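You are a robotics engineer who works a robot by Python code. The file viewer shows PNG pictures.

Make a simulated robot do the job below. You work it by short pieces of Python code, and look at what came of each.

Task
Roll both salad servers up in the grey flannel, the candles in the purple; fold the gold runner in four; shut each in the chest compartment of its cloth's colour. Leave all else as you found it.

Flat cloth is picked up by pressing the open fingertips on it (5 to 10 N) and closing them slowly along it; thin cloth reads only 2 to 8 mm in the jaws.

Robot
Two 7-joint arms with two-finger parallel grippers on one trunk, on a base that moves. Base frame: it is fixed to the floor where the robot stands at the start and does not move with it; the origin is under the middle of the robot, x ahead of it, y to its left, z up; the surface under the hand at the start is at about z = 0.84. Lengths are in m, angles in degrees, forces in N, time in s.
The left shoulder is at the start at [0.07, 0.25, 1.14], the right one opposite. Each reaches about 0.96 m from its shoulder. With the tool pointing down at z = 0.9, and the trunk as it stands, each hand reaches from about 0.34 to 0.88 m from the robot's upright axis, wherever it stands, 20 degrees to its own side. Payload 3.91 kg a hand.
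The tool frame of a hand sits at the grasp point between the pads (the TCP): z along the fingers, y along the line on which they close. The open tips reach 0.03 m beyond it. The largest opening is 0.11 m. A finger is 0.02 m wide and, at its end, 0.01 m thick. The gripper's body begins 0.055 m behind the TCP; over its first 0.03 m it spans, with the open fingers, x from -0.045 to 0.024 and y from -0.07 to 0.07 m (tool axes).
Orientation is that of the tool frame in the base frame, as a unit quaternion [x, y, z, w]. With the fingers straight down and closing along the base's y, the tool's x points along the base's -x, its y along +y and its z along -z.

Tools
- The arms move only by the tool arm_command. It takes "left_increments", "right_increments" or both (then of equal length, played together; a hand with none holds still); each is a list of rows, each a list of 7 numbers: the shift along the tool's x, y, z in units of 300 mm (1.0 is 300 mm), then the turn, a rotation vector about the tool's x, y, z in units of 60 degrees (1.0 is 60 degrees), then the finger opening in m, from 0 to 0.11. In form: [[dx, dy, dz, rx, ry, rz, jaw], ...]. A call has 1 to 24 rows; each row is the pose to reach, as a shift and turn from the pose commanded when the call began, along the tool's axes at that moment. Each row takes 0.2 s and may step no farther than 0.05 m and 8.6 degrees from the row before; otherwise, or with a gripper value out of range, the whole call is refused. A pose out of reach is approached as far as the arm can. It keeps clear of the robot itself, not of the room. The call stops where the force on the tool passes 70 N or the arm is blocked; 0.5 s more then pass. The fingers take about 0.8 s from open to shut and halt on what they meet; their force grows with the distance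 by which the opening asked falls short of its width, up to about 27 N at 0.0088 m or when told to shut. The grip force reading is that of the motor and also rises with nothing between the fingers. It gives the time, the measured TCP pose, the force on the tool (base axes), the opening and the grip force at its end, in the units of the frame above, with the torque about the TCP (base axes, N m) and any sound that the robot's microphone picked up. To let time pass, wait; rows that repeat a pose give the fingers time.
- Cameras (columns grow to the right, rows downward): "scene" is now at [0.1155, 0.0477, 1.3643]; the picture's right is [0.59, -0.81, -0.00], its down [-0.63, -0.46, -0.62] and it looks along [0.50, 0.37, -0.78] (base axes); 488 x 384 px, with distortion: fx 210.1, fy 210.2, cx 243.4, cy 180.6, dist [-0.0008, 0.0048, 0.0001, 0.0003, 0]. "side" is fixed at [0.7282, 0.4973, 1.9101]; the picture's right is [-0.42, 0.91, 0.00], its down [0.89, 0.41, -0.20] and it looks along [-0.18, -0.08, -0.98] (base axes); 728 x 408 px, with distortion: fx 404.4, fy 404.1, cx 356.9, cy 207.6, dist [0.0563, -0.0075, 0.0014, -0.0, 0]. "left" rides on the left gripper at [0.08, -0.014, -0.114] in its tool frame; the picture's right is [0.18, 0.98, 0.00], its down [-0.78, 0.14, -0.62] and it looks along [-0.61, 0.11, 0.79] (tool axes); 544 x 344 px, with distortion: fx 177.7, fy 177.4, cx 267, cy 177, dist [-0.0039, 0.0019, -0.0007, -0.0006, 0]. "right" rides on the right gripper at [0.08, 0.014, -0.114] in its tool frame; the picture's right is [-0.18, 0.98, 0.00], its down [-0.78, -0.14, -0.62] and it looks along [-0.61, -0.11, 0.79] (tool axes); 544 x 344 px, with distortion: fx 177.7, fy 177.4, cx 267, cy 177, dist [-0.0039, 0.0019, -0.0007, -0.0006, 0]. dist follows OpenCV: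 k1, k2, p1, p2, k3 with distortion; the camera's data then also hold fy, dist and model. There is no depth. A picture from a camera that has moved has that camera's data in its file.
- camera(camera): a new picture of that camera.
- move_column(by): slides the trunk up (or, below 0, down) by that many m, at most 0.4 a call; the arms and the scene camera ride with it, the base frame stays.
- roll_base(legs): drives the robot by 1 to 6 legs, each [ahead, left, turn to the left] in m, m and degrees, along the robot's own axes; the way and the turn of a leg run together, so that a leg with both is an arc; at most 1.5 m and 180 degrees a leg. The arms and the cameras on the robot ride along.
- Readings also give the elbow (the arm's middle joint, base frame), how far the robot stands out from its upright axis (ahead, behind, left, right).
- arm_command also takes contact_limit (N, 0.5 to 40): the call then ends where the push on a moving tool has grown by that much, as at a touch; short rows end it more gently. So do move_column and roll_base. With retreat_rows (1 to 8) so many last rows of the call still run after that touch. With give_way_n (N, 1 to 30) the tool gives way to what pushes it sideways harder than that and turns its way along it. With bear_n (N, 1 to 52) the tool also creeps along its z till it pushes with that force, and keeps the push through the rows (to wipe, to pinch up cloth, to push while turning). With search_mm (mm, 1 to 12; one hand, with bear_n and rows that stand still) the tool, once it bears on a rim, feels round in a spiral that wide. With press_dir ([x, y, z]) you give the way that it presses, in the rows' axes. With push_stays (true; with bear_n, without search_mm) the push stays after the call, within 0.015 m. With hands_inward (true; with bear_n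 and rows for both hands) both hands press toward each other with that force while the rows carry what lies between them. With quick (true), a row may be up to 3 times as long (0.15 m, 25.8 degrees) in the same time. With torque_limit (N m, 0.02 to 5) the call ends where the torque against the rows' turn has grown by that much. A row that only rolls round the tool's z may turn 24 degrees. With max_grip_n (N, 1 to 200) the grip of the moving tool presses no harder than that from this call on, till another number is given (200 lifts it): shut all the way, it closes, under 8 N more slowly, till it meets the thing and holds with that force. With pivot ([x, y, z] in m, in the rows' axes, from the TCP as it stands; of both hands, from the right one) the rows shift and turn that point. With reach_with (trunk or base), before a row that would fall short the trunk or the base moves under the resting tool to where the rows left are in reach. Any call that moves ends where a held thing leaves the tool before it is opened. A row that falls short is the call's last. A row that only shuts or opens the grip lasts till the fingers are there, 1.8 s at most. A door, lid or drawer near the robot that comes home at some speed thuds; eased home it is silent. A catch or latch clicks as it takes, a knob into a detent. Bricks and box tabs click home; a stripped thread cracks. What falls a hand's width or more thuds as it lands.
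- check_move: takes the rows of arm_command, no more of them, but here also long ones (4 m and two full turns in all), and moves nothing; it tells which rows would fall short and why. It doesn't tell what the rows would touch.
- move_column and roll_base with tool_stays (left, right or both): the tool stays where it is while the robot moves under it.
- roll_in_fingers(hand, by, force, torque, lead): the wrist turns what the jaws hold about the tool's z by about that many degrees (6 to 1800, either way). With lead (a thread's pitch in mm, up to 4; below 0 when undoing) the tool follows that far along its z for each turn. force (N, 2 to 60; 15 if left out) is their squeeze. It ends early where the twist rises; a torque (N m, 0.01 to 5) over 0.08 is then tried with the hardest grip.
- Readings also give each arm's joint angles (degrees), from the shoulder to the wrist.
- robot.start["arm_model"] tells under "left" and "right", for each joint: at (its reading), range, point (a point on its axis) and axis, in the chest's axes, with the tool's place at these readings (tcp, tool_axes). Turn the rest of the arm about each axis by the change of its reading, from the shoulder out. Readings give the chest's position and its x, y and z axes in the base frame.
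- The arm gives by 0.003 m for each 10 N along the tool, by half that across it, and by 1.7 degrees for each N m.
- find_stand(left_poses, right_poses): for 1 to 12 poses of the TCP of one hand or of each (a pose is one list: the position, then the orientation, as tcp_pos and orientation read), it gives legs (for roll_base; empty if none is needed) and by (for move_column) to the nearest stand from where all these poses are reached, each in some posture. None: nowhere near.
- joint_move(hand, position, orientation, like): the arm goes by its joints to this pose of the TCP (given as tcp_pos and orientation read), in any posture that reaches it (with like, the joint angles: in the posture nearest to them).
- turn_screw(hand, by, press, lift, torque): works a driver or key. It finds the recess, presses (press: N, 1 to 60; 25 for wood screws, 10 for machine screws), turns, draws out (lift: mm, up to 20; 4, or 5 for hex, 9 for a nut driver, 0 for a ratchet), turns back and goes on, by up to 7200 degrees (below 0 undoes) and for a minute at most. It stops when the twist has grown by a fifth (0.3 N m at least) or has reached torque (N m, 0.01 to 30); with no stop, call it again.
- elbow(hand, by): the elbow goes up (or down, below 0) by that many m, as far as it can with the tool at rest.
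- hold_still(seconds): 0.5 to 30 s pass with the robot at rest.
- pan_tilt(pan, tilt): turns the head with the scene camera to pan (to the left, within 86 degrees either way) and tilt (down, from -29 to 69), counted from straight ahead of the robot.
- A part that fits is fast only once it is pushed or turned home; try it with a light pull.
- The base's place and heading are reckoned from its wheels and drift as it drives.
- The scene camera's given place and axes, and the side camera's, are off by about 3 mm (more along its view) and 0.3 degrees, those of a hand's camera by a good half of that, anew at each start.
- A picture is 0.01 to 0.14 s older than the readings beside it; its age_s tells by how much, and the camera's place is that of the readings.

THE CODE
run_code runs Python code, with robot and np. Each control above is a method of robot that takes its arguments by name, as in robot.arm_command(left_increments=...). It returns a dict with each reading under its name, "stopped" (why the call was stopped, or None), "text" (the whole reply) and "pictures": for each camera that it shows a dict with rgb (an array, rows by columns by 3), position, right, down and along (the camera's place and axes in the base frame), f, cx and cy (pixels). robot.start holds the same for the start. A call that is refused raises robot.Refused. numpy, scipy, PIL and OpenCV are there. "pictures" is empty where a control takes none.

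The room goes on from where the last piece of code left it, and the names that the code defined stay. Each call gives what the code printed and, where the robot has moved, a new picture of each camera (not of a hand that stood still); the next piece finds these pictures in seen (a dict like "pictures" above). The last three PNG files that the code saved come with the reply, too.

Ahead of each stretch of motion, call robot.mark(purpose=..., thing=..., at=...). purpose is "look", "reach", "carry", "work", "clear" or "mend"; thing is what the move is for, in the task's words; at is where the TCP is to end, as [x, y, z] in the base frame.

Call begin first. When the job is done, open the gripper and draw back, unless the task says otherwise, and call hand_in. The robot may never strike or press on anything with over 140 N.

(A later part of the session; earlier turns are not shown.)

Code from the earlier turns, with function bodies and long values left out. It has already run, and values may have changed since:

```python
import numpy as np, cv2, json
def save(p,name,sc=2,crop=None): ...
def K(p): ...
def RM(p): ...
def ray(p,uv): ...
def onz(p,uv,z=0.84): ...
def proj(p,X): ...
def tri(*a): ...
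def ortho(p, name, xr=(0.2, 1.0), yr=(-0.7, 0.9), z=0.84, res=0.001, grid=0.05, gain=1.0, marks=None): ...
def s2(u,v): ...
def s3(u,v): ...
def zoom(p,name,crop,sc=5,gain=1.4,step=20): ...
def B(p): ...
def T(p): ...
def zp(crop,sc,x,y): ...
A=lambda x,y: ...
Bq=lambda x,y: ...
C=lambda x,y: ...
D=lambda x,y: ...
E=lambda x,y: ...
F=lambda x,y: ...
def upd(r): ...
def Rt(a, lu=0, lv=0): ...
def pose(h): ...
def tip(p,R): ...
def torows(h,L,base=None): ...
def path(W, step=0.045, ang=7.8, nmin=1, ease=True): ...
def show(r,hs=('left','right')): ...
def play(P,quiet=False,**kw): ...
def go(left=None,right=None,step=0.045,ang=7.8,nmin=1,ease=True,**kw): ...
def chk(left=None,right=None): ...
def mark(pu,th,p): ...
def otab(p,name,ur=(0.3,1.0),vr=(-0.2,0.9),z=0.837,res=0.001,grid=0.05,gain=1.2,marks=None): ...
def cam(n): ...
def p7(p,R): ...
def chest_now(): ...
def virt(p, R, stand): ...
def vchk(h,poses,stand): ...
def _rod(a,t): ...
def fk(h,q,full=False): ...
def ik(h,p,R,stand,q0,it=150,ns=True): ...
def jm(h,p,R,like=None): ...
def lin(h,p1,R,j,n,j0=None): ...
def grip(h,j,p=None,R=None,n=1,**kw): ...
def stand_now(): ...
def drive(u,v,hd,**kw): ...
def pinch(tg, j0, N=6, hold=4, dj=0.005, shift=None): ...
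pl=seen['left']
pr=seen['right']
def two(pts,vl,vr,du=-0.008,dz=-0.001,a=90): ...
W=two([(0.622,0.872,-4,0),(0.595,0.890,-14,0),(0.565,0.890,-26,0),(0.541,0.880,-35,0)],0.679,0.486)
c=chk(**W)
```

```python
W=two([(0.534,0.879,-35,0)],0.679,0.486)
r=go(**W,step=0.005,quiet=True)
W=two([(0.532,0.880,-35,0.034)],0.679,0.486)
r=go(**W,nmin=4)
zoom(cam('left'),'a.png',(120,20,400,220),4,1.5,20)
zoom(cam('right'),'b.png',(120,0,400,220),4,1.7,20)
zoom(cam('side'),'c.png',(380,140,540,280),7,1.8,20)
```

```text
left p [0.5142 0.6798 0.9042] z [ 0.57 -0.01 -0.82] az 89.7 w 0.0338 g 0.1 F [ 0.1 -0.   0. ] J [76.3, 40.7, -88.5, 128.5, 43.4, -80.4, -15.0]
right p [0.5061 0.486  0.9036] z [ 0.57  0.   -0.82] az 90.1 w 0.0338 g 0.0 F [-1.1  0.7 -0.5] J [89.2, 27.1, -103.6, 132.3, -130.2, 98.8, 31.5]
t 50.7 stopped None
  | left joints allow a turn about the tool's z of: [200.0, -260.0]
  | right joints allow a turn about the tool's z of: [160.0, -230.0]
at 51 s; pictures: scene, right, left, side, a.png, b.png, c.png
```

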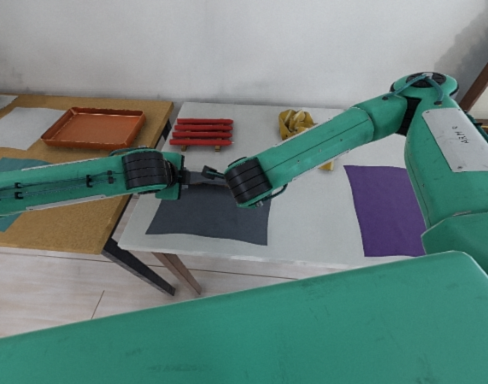

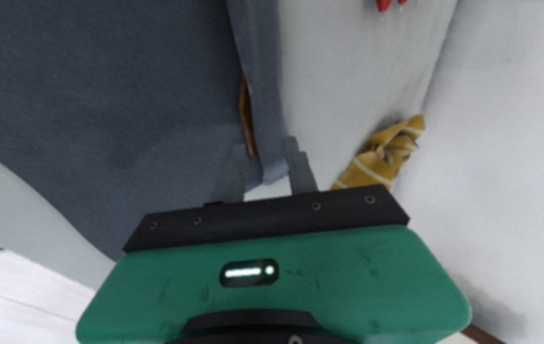

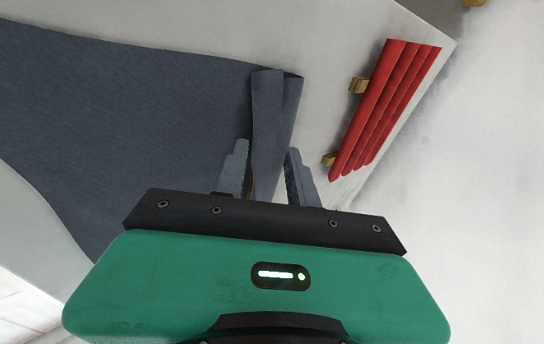

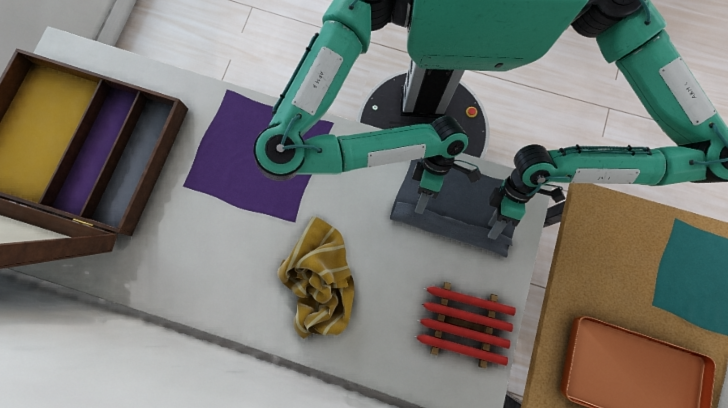

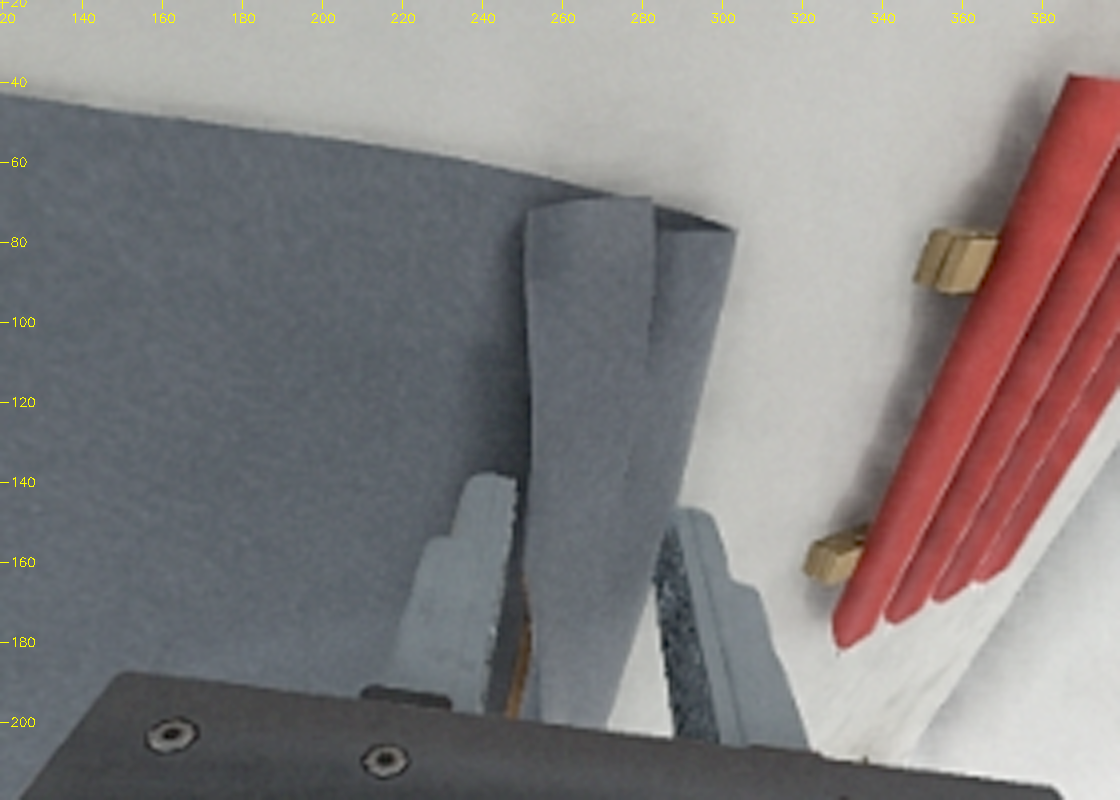

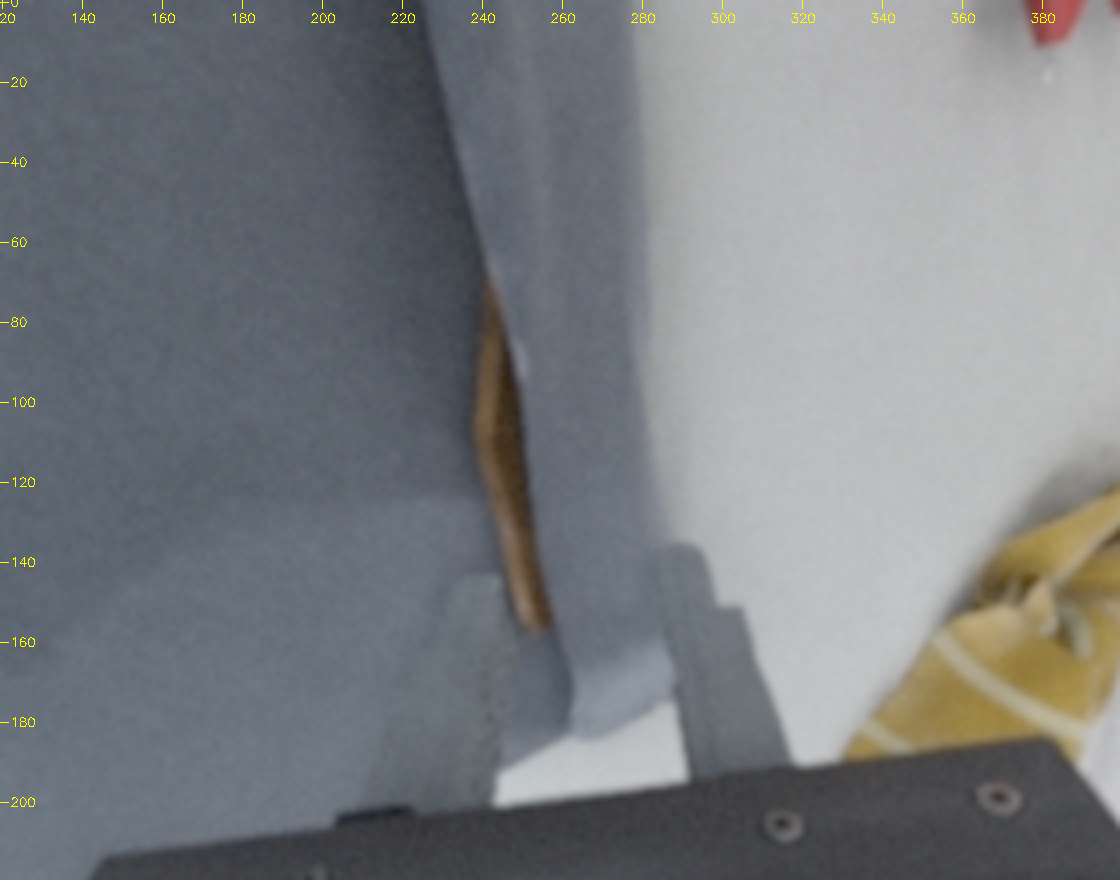

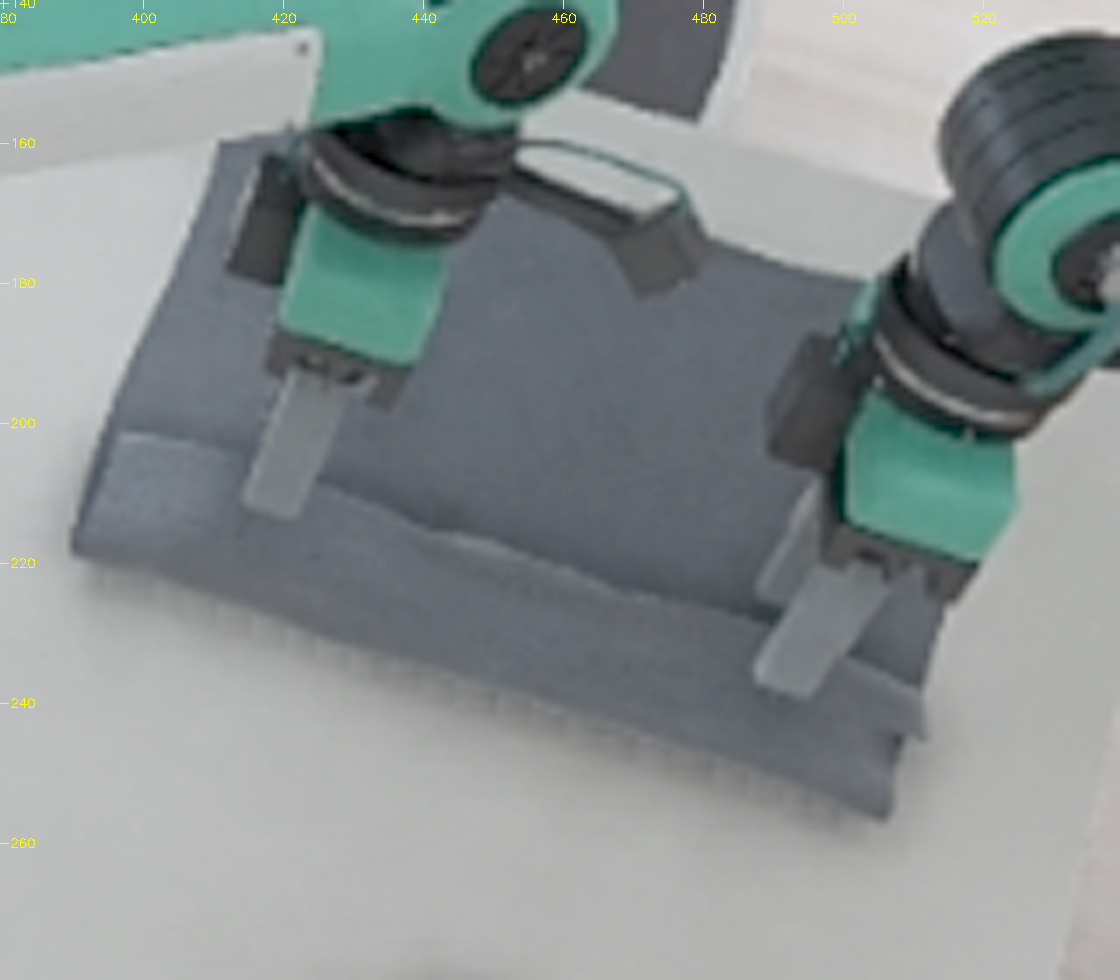

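```python
def shifted(p,d):
    q=dict(p);q['position']=np.array(p['position'])+B(d);return q
OFF=np.array([0.001,-0.010,0.004])   # side camera frame -> arm frame at this stand
sdn=shifted(seen['side'],OFF);pl=seen['left']
Z=lambda x,y:zp((380,140),7,x,y)
for n,a,b in [('corner',(283,69),Z(925,738)),('apex',(252,72),Z(918,688)),('fold',(303.5,77),Z(888,818))]:
    X,e=tri((pl,a),(sdn,b));print(n,T(X),e)
zoom(pl,'a.png',(225,55,320,150),11,1.8,10)
zoom(seen['scene'],'b.png',(160,150,260,220),10,1.8,10)
```

```text
corner [0.5491 0.7412 0.8577] [0.0006, 0.0006]
apex [0.5281 0.7365 0.8457] [0.0013, 0.0013]
fold [0.5811 0.7364 0.8527] [0.0, 0.0]
at 51 s; pictures: a.png, b.png
```

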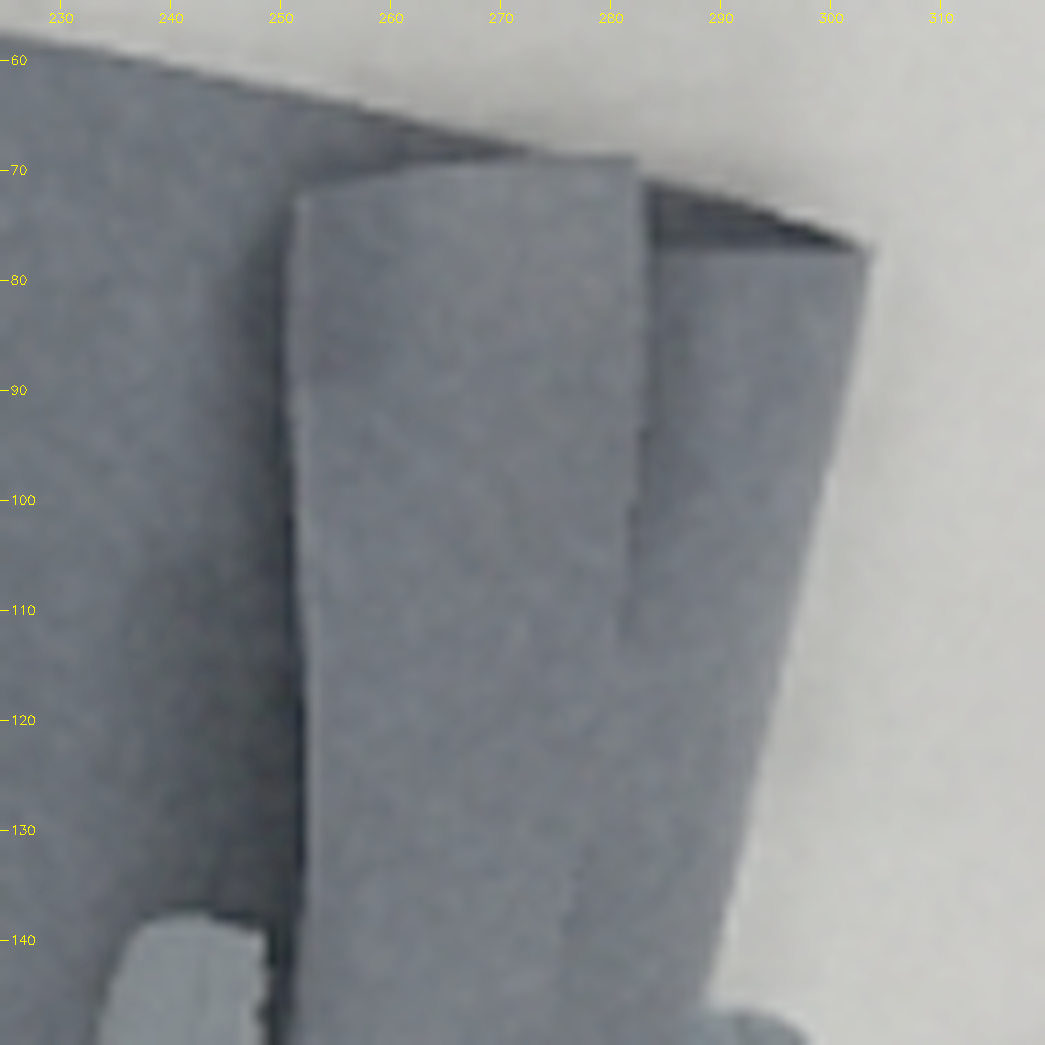

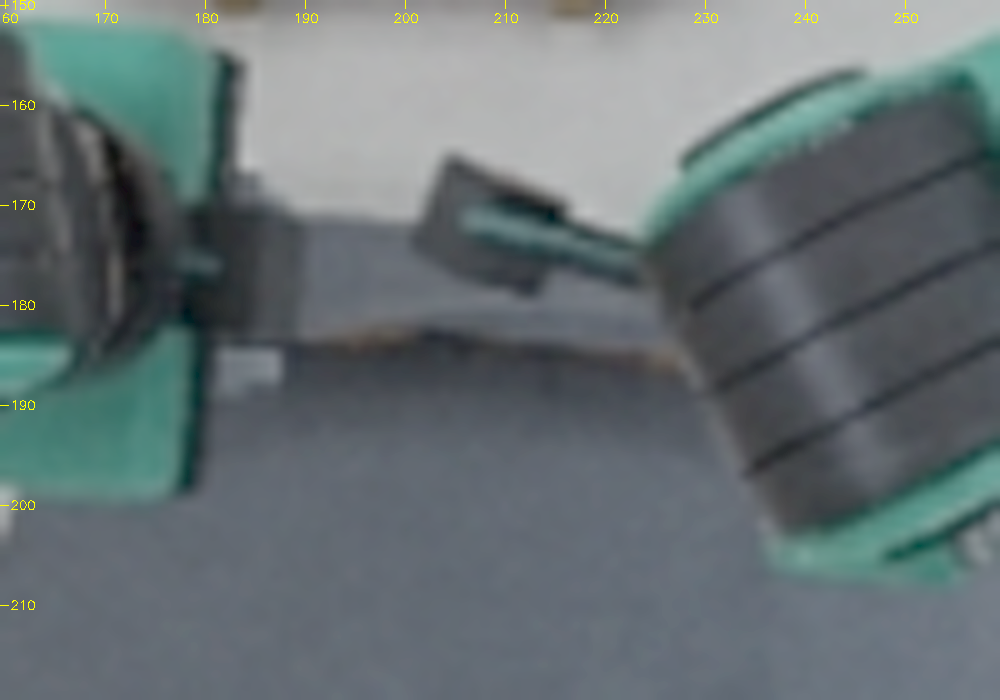

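```python
W=two([(0.515,0.897,-28,0.034),(0.45,0.885,-10,0.034),(0.408,0.853,0,0.034)],0.679,0.486)
c=chk(**W)
if 'every row' in c['text']:
    mark('reach','grey flannel',(0.40,0.486,0.874))
    r=go(**W,step=0.03,ang=6)
    otab(cam('left'),'a.png',(0.32,0.62),(0.5,0.8),z=0.843,res=0.0004,grid=0.02,gain=1.5)
    otab(cam('right'),'b.png',(0.32,0.62),(0.33,0.63),z=0.843,res=0.0004,grid=0.02,gain=1.5)
    otab(shifted(cam('side'),OFF),'c.png',(0.33,0.7),(0.38,0.82),z=0.855,res=0.0005,grid=0.02,gain=1.6)
```

```text
every row is in reach
left p [0.4084 0.6786 0.8839] z [-0.  0. -1.] az 90.1 w 0.0338 g 0.1 F [ 0.1 -0.  -0.5] J [77.2, 40.2, -87.4, 128.3, 78.7, -91.6, -17.2]
right p [0.4001 0.4865 0.8824] z [-0. -0. -1.] az 89.8 w 0.0338 g 0.0 F [-0.5  0.3  0.4] J [81.1, 28.4, -93.6, 132.0, -101.1, 89.5, 29.4]
t 52.8 stopped None
  | left joints allow a turn about the tool's z of: [150.0, -190.0]
  | right joints allow a turn about the tool's z of: [150.0, -200.0]
at 53 s; pictures: scene, right, left, side, a.png, b.png, c.png
```

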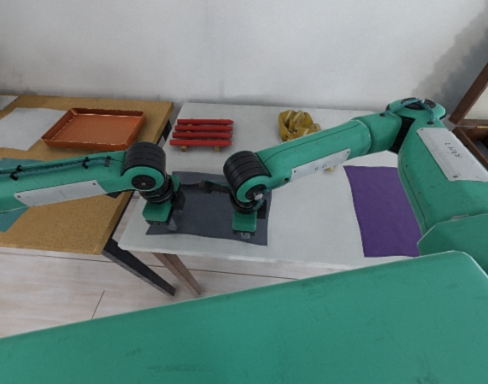

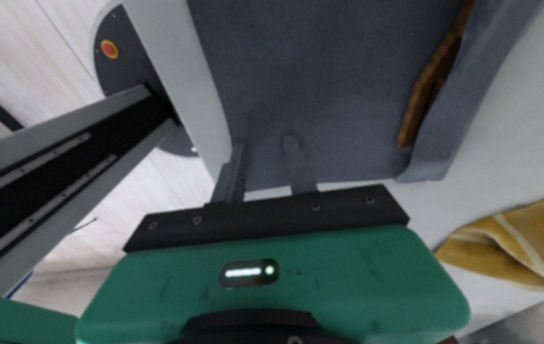

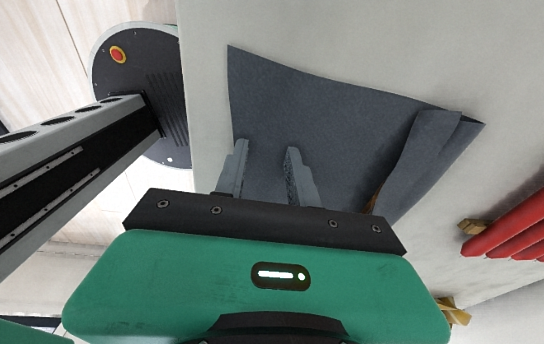

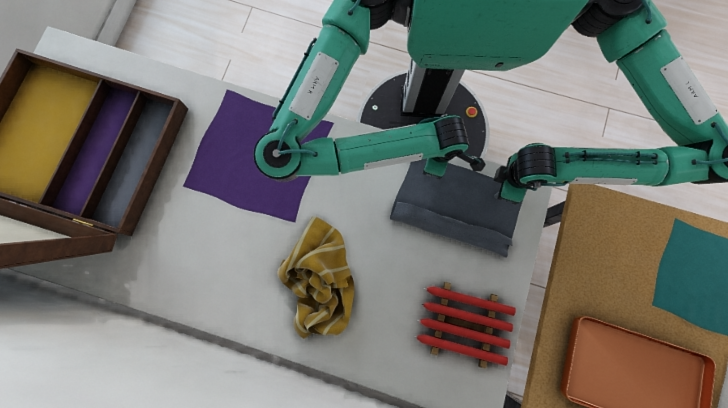

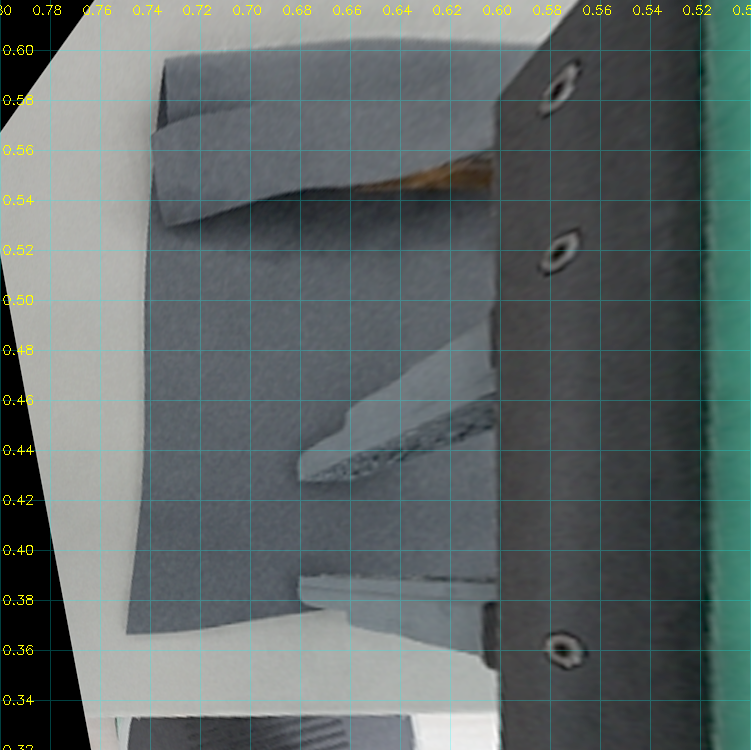

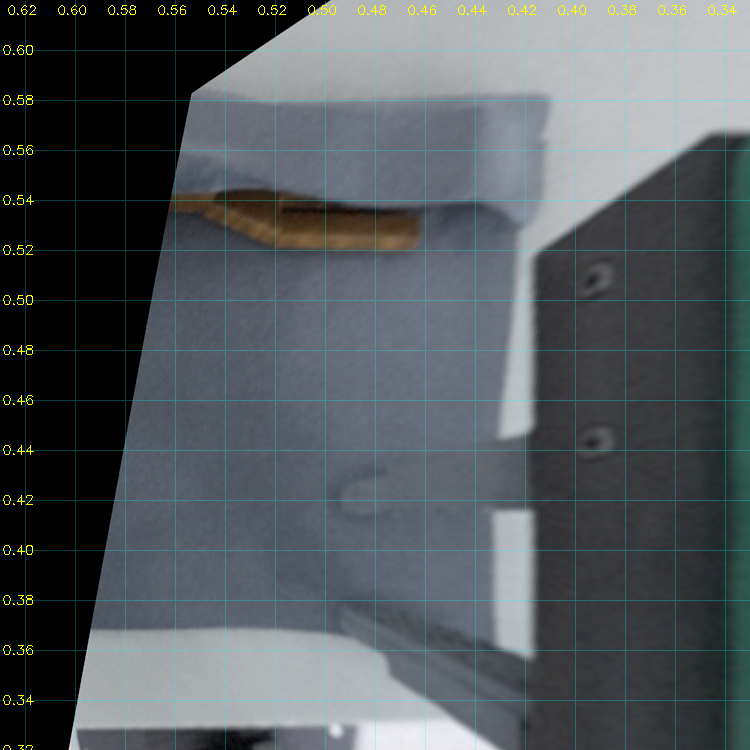

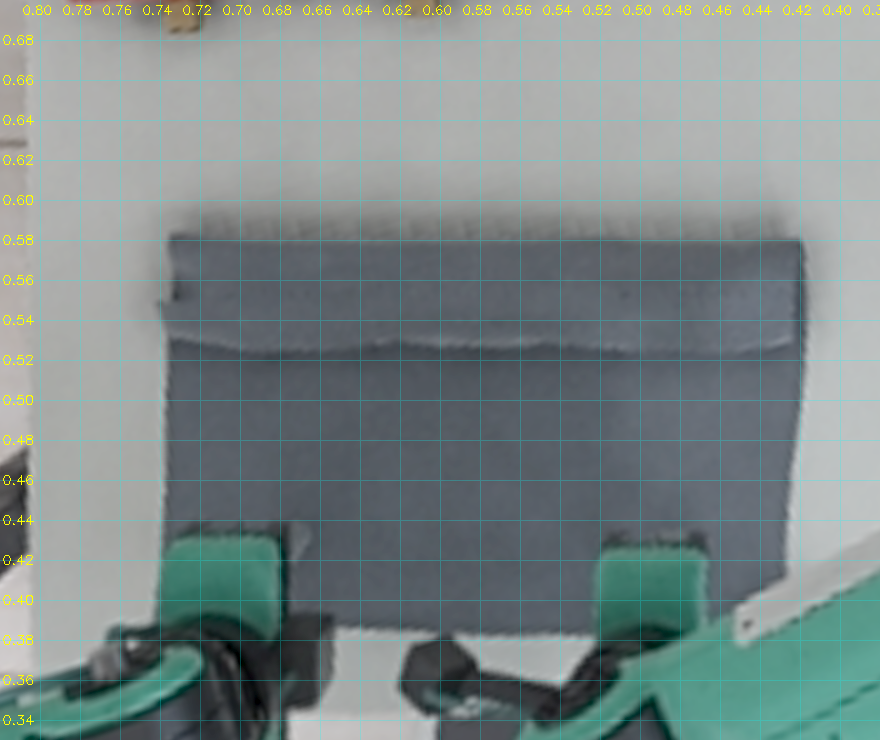

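```python
r=go(left=[((0.396,0.679,0.877),Rt(90),0.026)],right=[((0.389,0.486,0.876),Rt(90),0.026)],step=0.008,quiet=True)
mark('work','grey flannel',(0.40,0.486,0.874))
r=pinch({'left':((0.396,0.679,0.875),Rt(90)),'right':((0.389,0.486,0.874),Rt(90))},0.026,hold=3,dj=0.0045,shift={'left':(0.010,0,0),'right':(0.010,0,0)})
zoom(cam('left'),'a.png',(150,20,400,220),4,1.5,20)
zoom(cam('right'),'b.png',(150,20,400,220),4,1.7,20)
```

```text
left p [0.4069 0.6782 0.8731] z [-0.  0. -1.] az 89.8 w 0.0023 g 19.6 F [-1.8 -1.   5.5] J [76.1, 40.1, -88.0, 128.0, 77.3, -91.1, -17.7]
right p [0.3981 0.4855 0.8728] z [ 0.  0. -1.] az 90.2 w 0.0023 g 19.7 F [-1.4  2.4  7.7] J [80.0, 28.6, -94.5, 132.1, -103.1, 88.9, 28.9]
t 56.8 stopped None
  | left joints allow a turn about the tool's z of: [150.0, -190.0]
  | right joints allow a turn about the tool's z of: [150.0, -200.0]
at 57 s; pictures: scene, right, left, side, a.png, b.png
```

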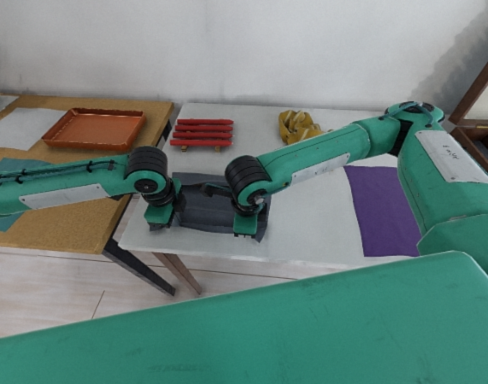

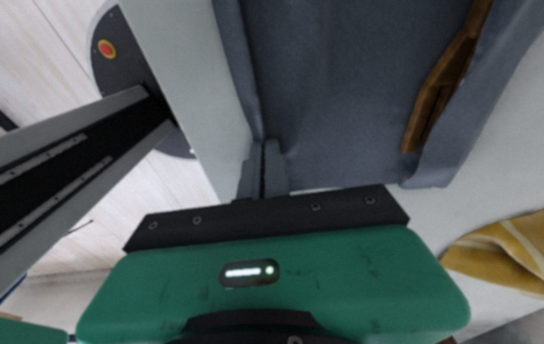

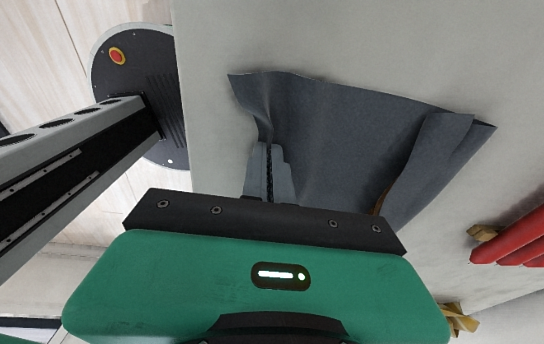

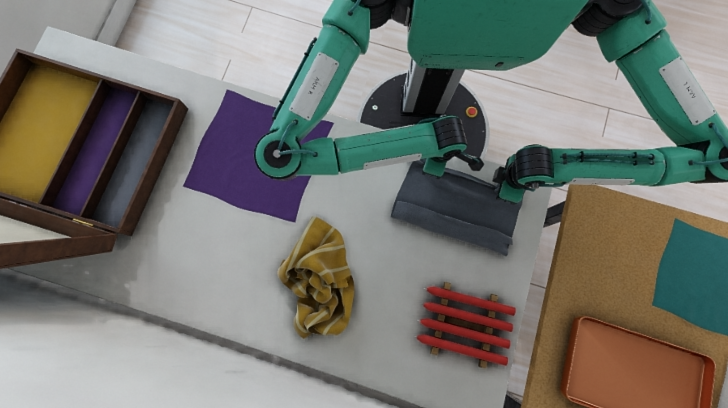

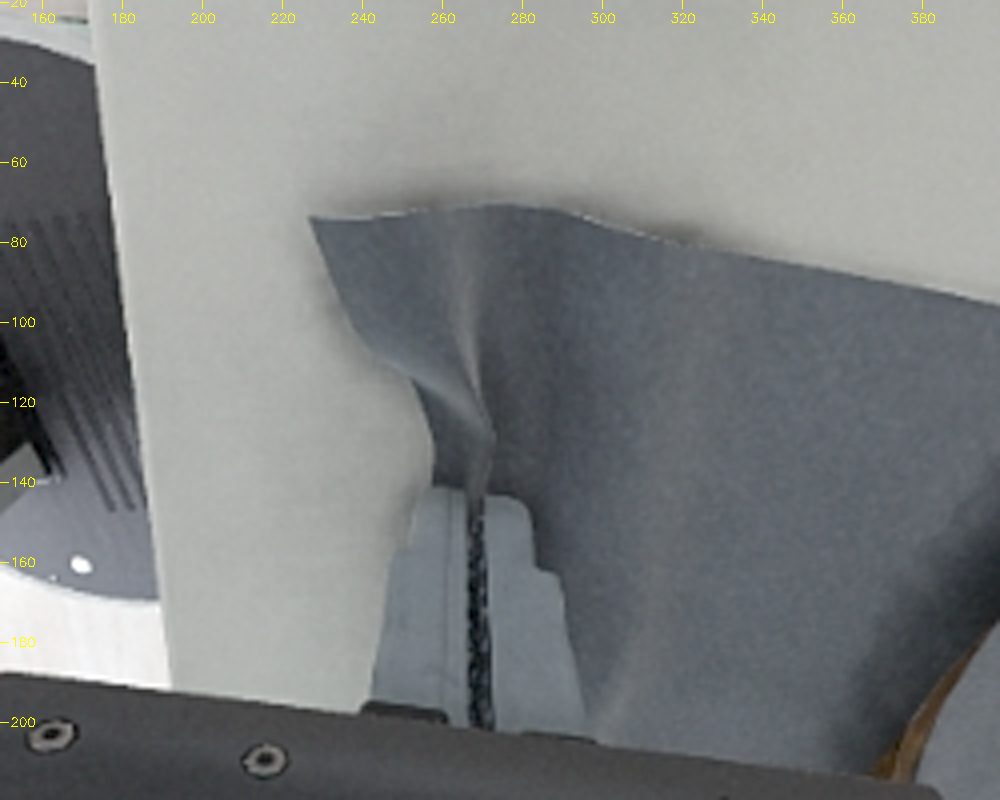

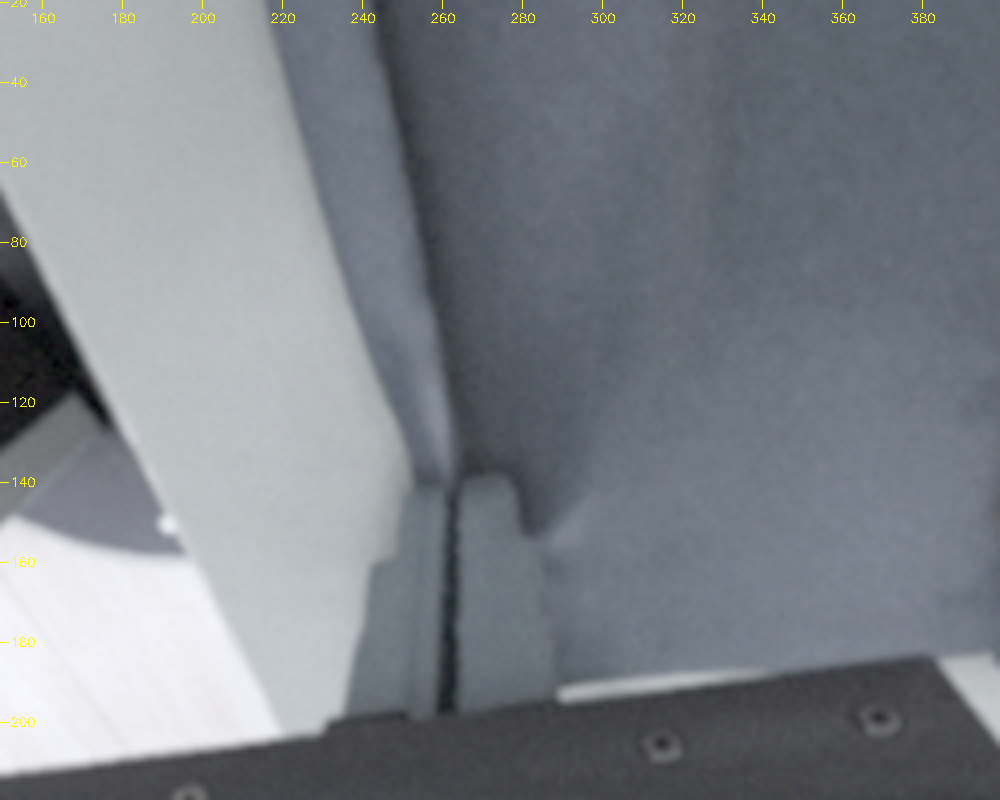

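```python
pts=[(0.412,0.874,0,0),(0.426,0.905,0,0),(0.4685,0.948,0,0),(0.528,0.964,0,0),(0.5785,0.951,0,0),(0.612,0.916,0,0),(0.624,0.878,0,0),(0.621,0.856,0,0)]
W=two(pts,0.679,0.486)
c=chk(**W)
if 'every row' in c['text']:
    mark('work','grey flannel',W['right'][-1][0])
    r=go(**W,step=0.022)
    zoom(cam('left'),'a.png',(120,20,400,220),4,1.5,20)
    zoom(cam('right'),'b.png',(120,0,400,220),4,1.7,20)
    zoom(cam('scene'),'c.png',(140,130,290,230),7,1.8,10)
```

```text
every row is in reach
left p [0.6214 0.6781 0.8842] z [ 0.  0. -1.] az 89.9 w 0.0023 g 19.0 F [-0.1 -0.7 -0.2] J [80.5, 23.7, -85.6, 88.2, 80.9, -90.2, -41.2]
right p [0.6139 0.4854 0.8835] z [ 0. -0. -1.] az 89.6 w 0.0023 g 20.0 F [-0.5  1.   0.5] J [82.2, 33.4, -89.2, 102.6, -97.5, 88.0, -5.3]
t 60.9 stopped None
  | left joints allow a turn about the tool's z of: [130.0, -220.0]
  | right joints allow a turn about the tool's z of: [180.0, -160.0]
at 61 s; pictures: scene, right, left, side, a.png, b.png, c.png
```

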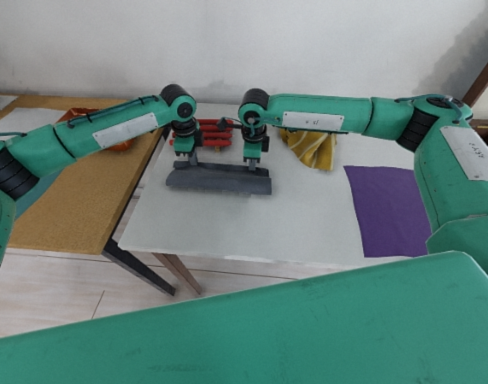

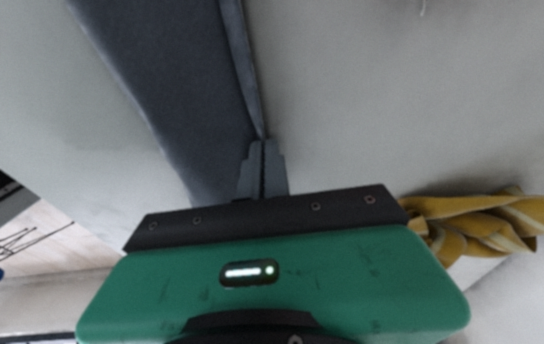

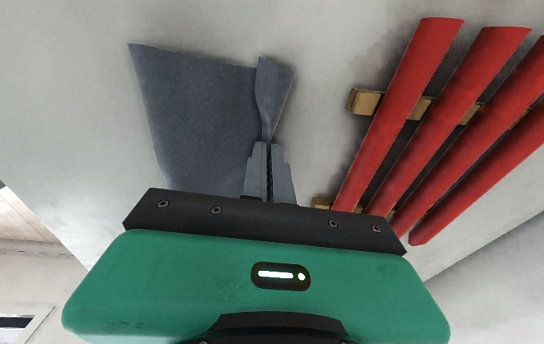

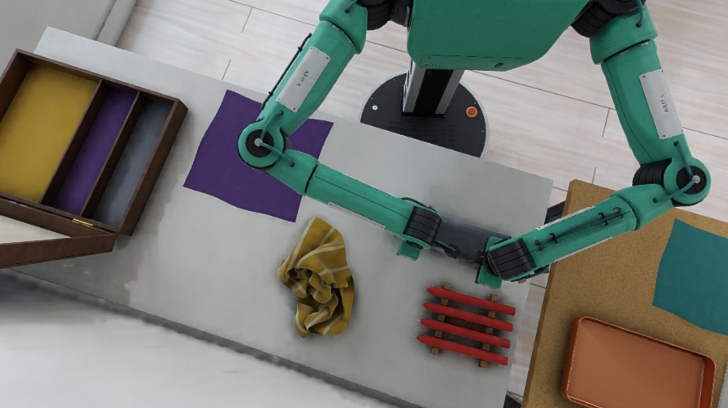

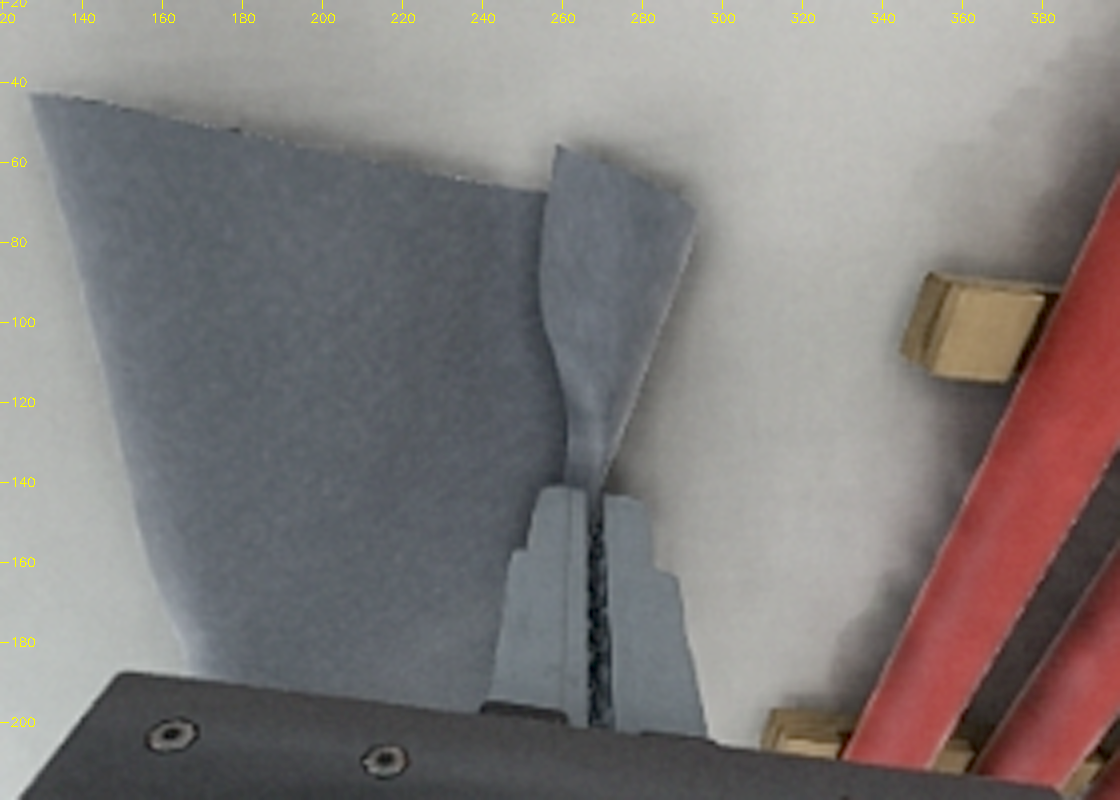

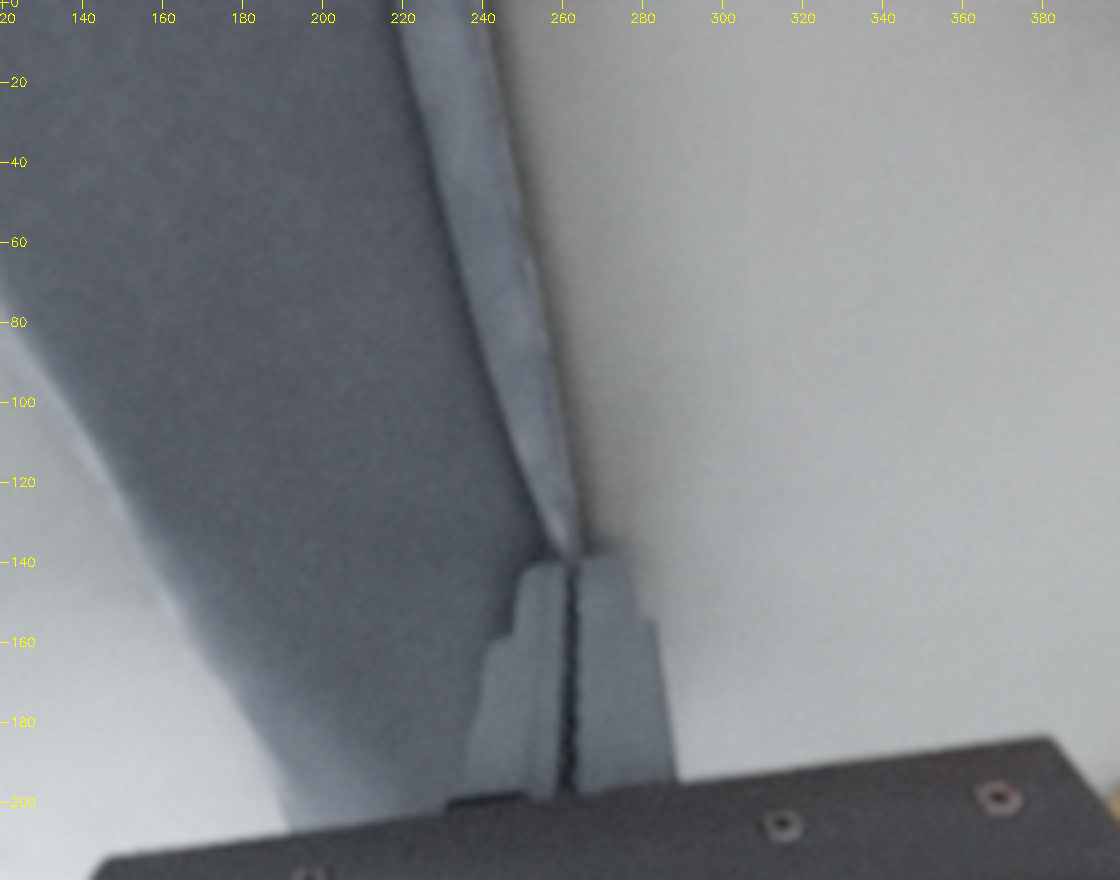

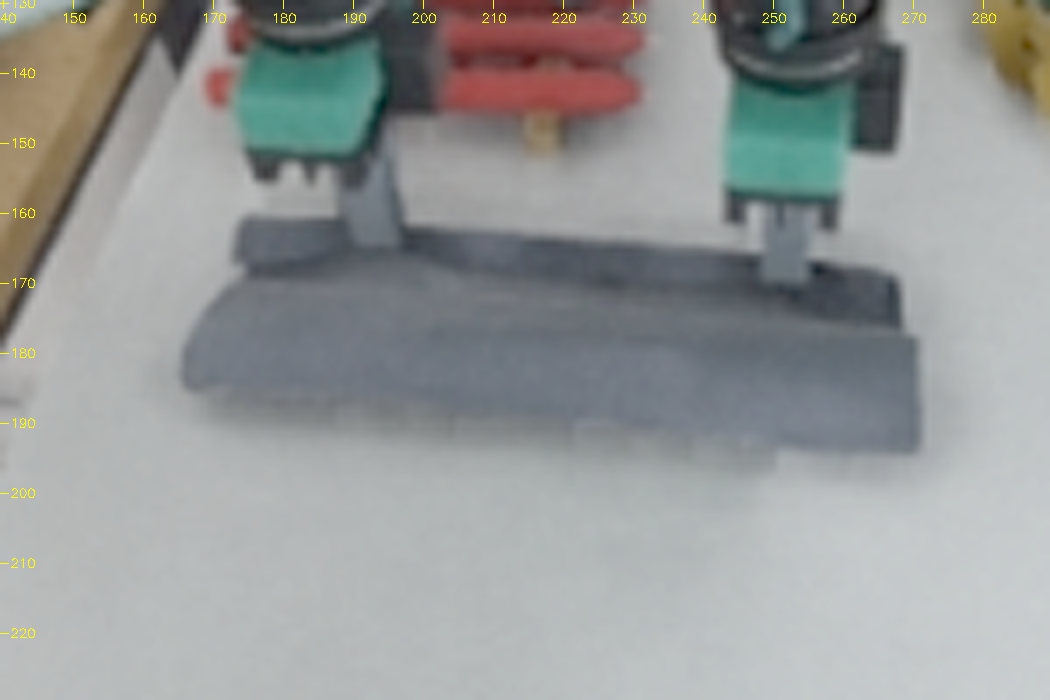

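```python
mark('clear','grey flannel',(0.64,0.486,0.90))
W=two([(0.623,0.850,0,0.012),(0.627,0.849,0,0.02),(0.646,0.850,0,0.02),(0.649,0.875,0,0.02)],0.679,0.486)
r=go(**W,step=0.012,quiet=True)
mark('reach','grey roll',(0.548,0.583,0.877))
Lw=[((0.645,0.70,0.95),Rt(90),0.025),((0.63,0.77,0.97),Rt(90),0.03),((0.62,0.81,0.97),Rt(90),0.035)]
Rw=[((0.63,0.49,0.93),Rt(90),0.04),((0.58,0.545,0.94),Rt(90),0.065),((0.549,0.583,0.93),Rt(90),0.075)]
r=go(left=Lw,right=Rw,step=0.03)
otab(cam('right'),'a.png',(0.46,0.7),(0.42,0.76),z=0.855,res=0.0004,grid=0.02,gain=1.7)
zoom(cam('left'),'b.png',(200,100,400,220),6,1.7,20)
zoom(cam('scene'),'c.png',(140,130,290,230),7,1.8,10)
```

```text
left p [0.6199 0.8102 0.9694] z [-0. -0. -1.] az 90.4 w 0.0353 g 0.0 F [0.2 0.1 0. ] J [86.6, 35.9, -80.9, 87.3, 86.8, -96.7, -53.8]
right p [0.5488 0.5838 0.9306] z [-0.  0. -1.] az 90.1 w 0.076 g 0.0 F [-0.2  0.2  0.3] J [86.6, 20.1, -87.8, 102.0, -93.1, 91.4, 6.8]
t 65.5 stopped None
  | left joints allow a turn about the tool's z of: [110.0, -220.0]
  | right joints allow a turn about the tool's z of: [160.0, -170.0]
at 66 s; pictures: scene, right, left, side, a.png, b.png, c.png
```

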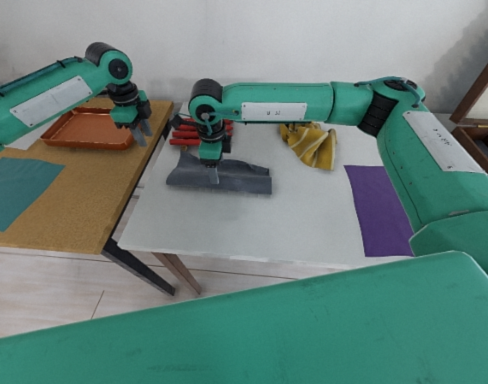

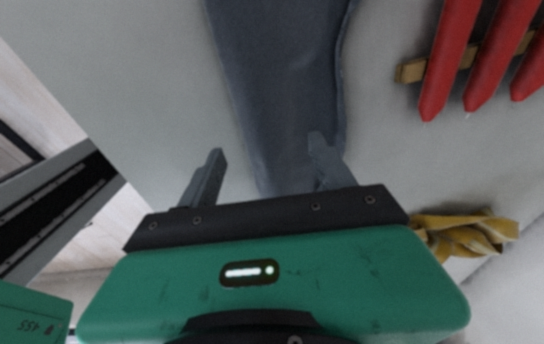

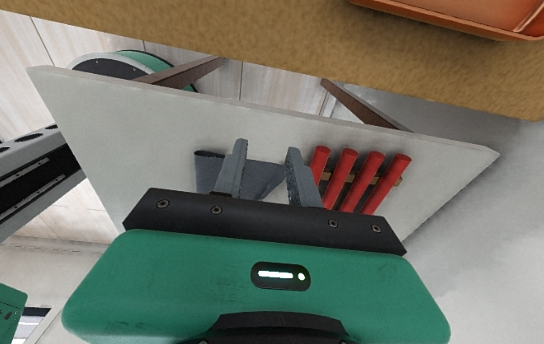

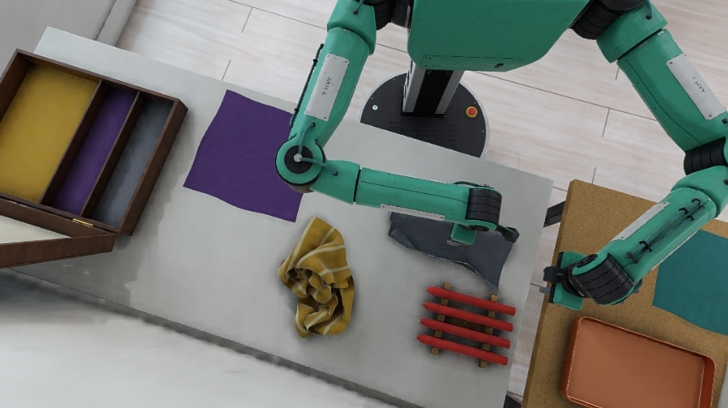

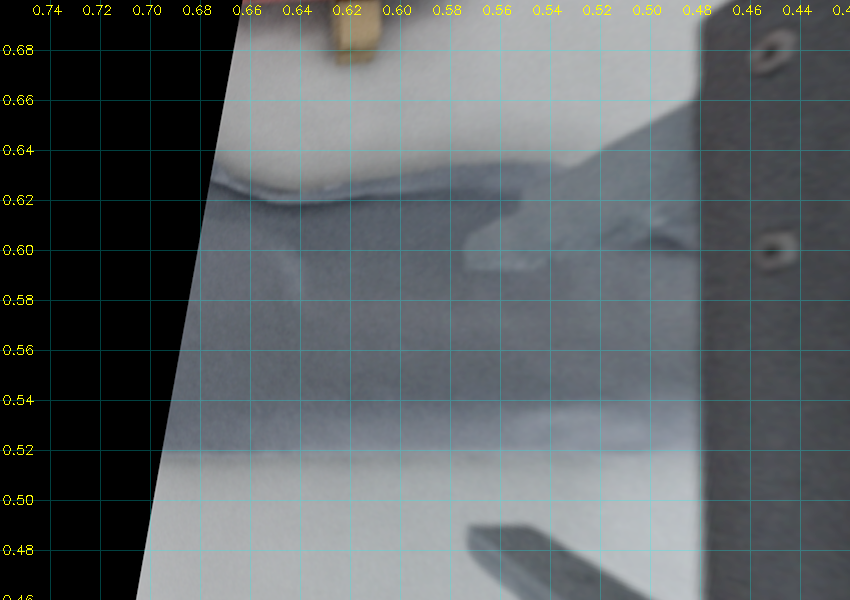

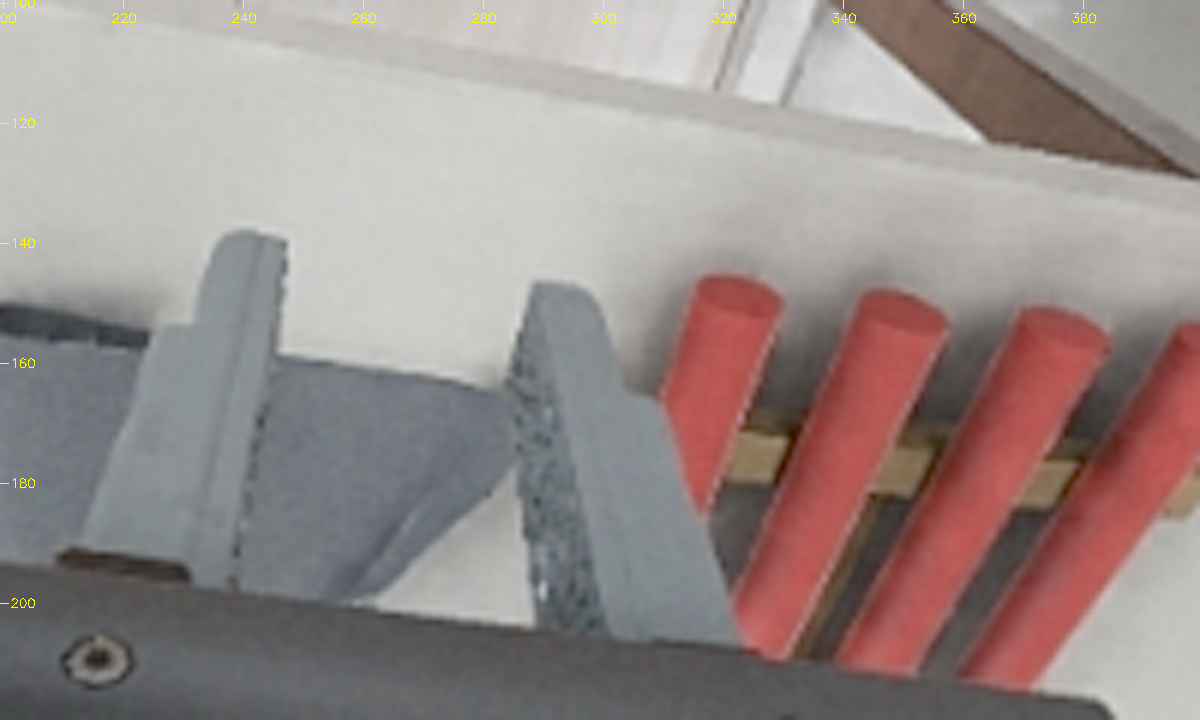

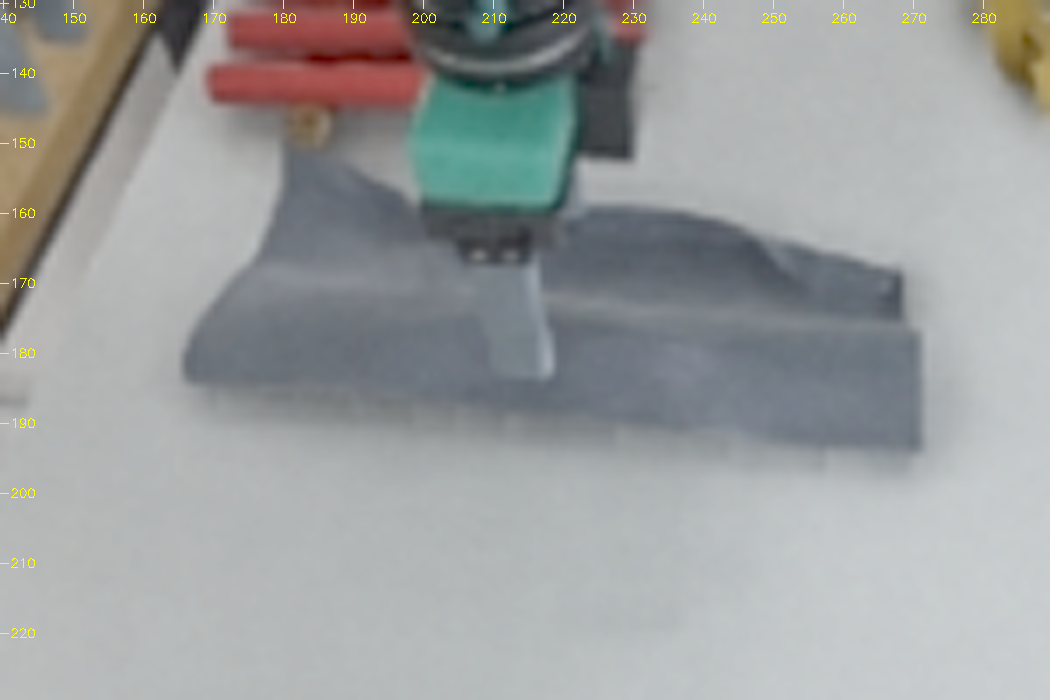

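```python
r=go(right=[((0.549,0.583,0.8772),Rt(90),0.076)],step=0.015)
P=[((0.549,0.583,0.8772),Rt(90),j) for j in (0.066,0.056,0.046,0.036,0.026,0.0,0.0)]
r=play({'right':P},max_grip_n=20)
zoom(cam('right'),'a.png',(120,0,400,220),4,1.7,20)
zoom(cam('scene'),'c.png',(140,130,290,230),7,1.8,10)
```

```text
right p [0.5492 0.5827 0.877 ] z [-0.   -0.01 -1.  ] az 90.1 w 0.076 g 0.0 F [-0.2  0.2  0.2] J [82.6, 19.9, -91.0, 101.0, -97.6, 88.2, 6.4]
t 66.9 stopped None
  | right joints allow a turn about the tool's z of: [170.0, -170.0]
right p [0.549  0.5828 0.8771] z [ 0.    0.01 -1.  ] az 89.8 w 0.0217 g 15.7 F [-0.2  0.3  0.4] J [82.5, 20.2, -90.9, 101.6, -98.3, 87.6, 6.9]
t 70.4 stopped None
  | right joints allow a turn about the tool's z of: [170.0, -170.0]
at 71 s; pictures: scene, right, side, a.png, c.png
```

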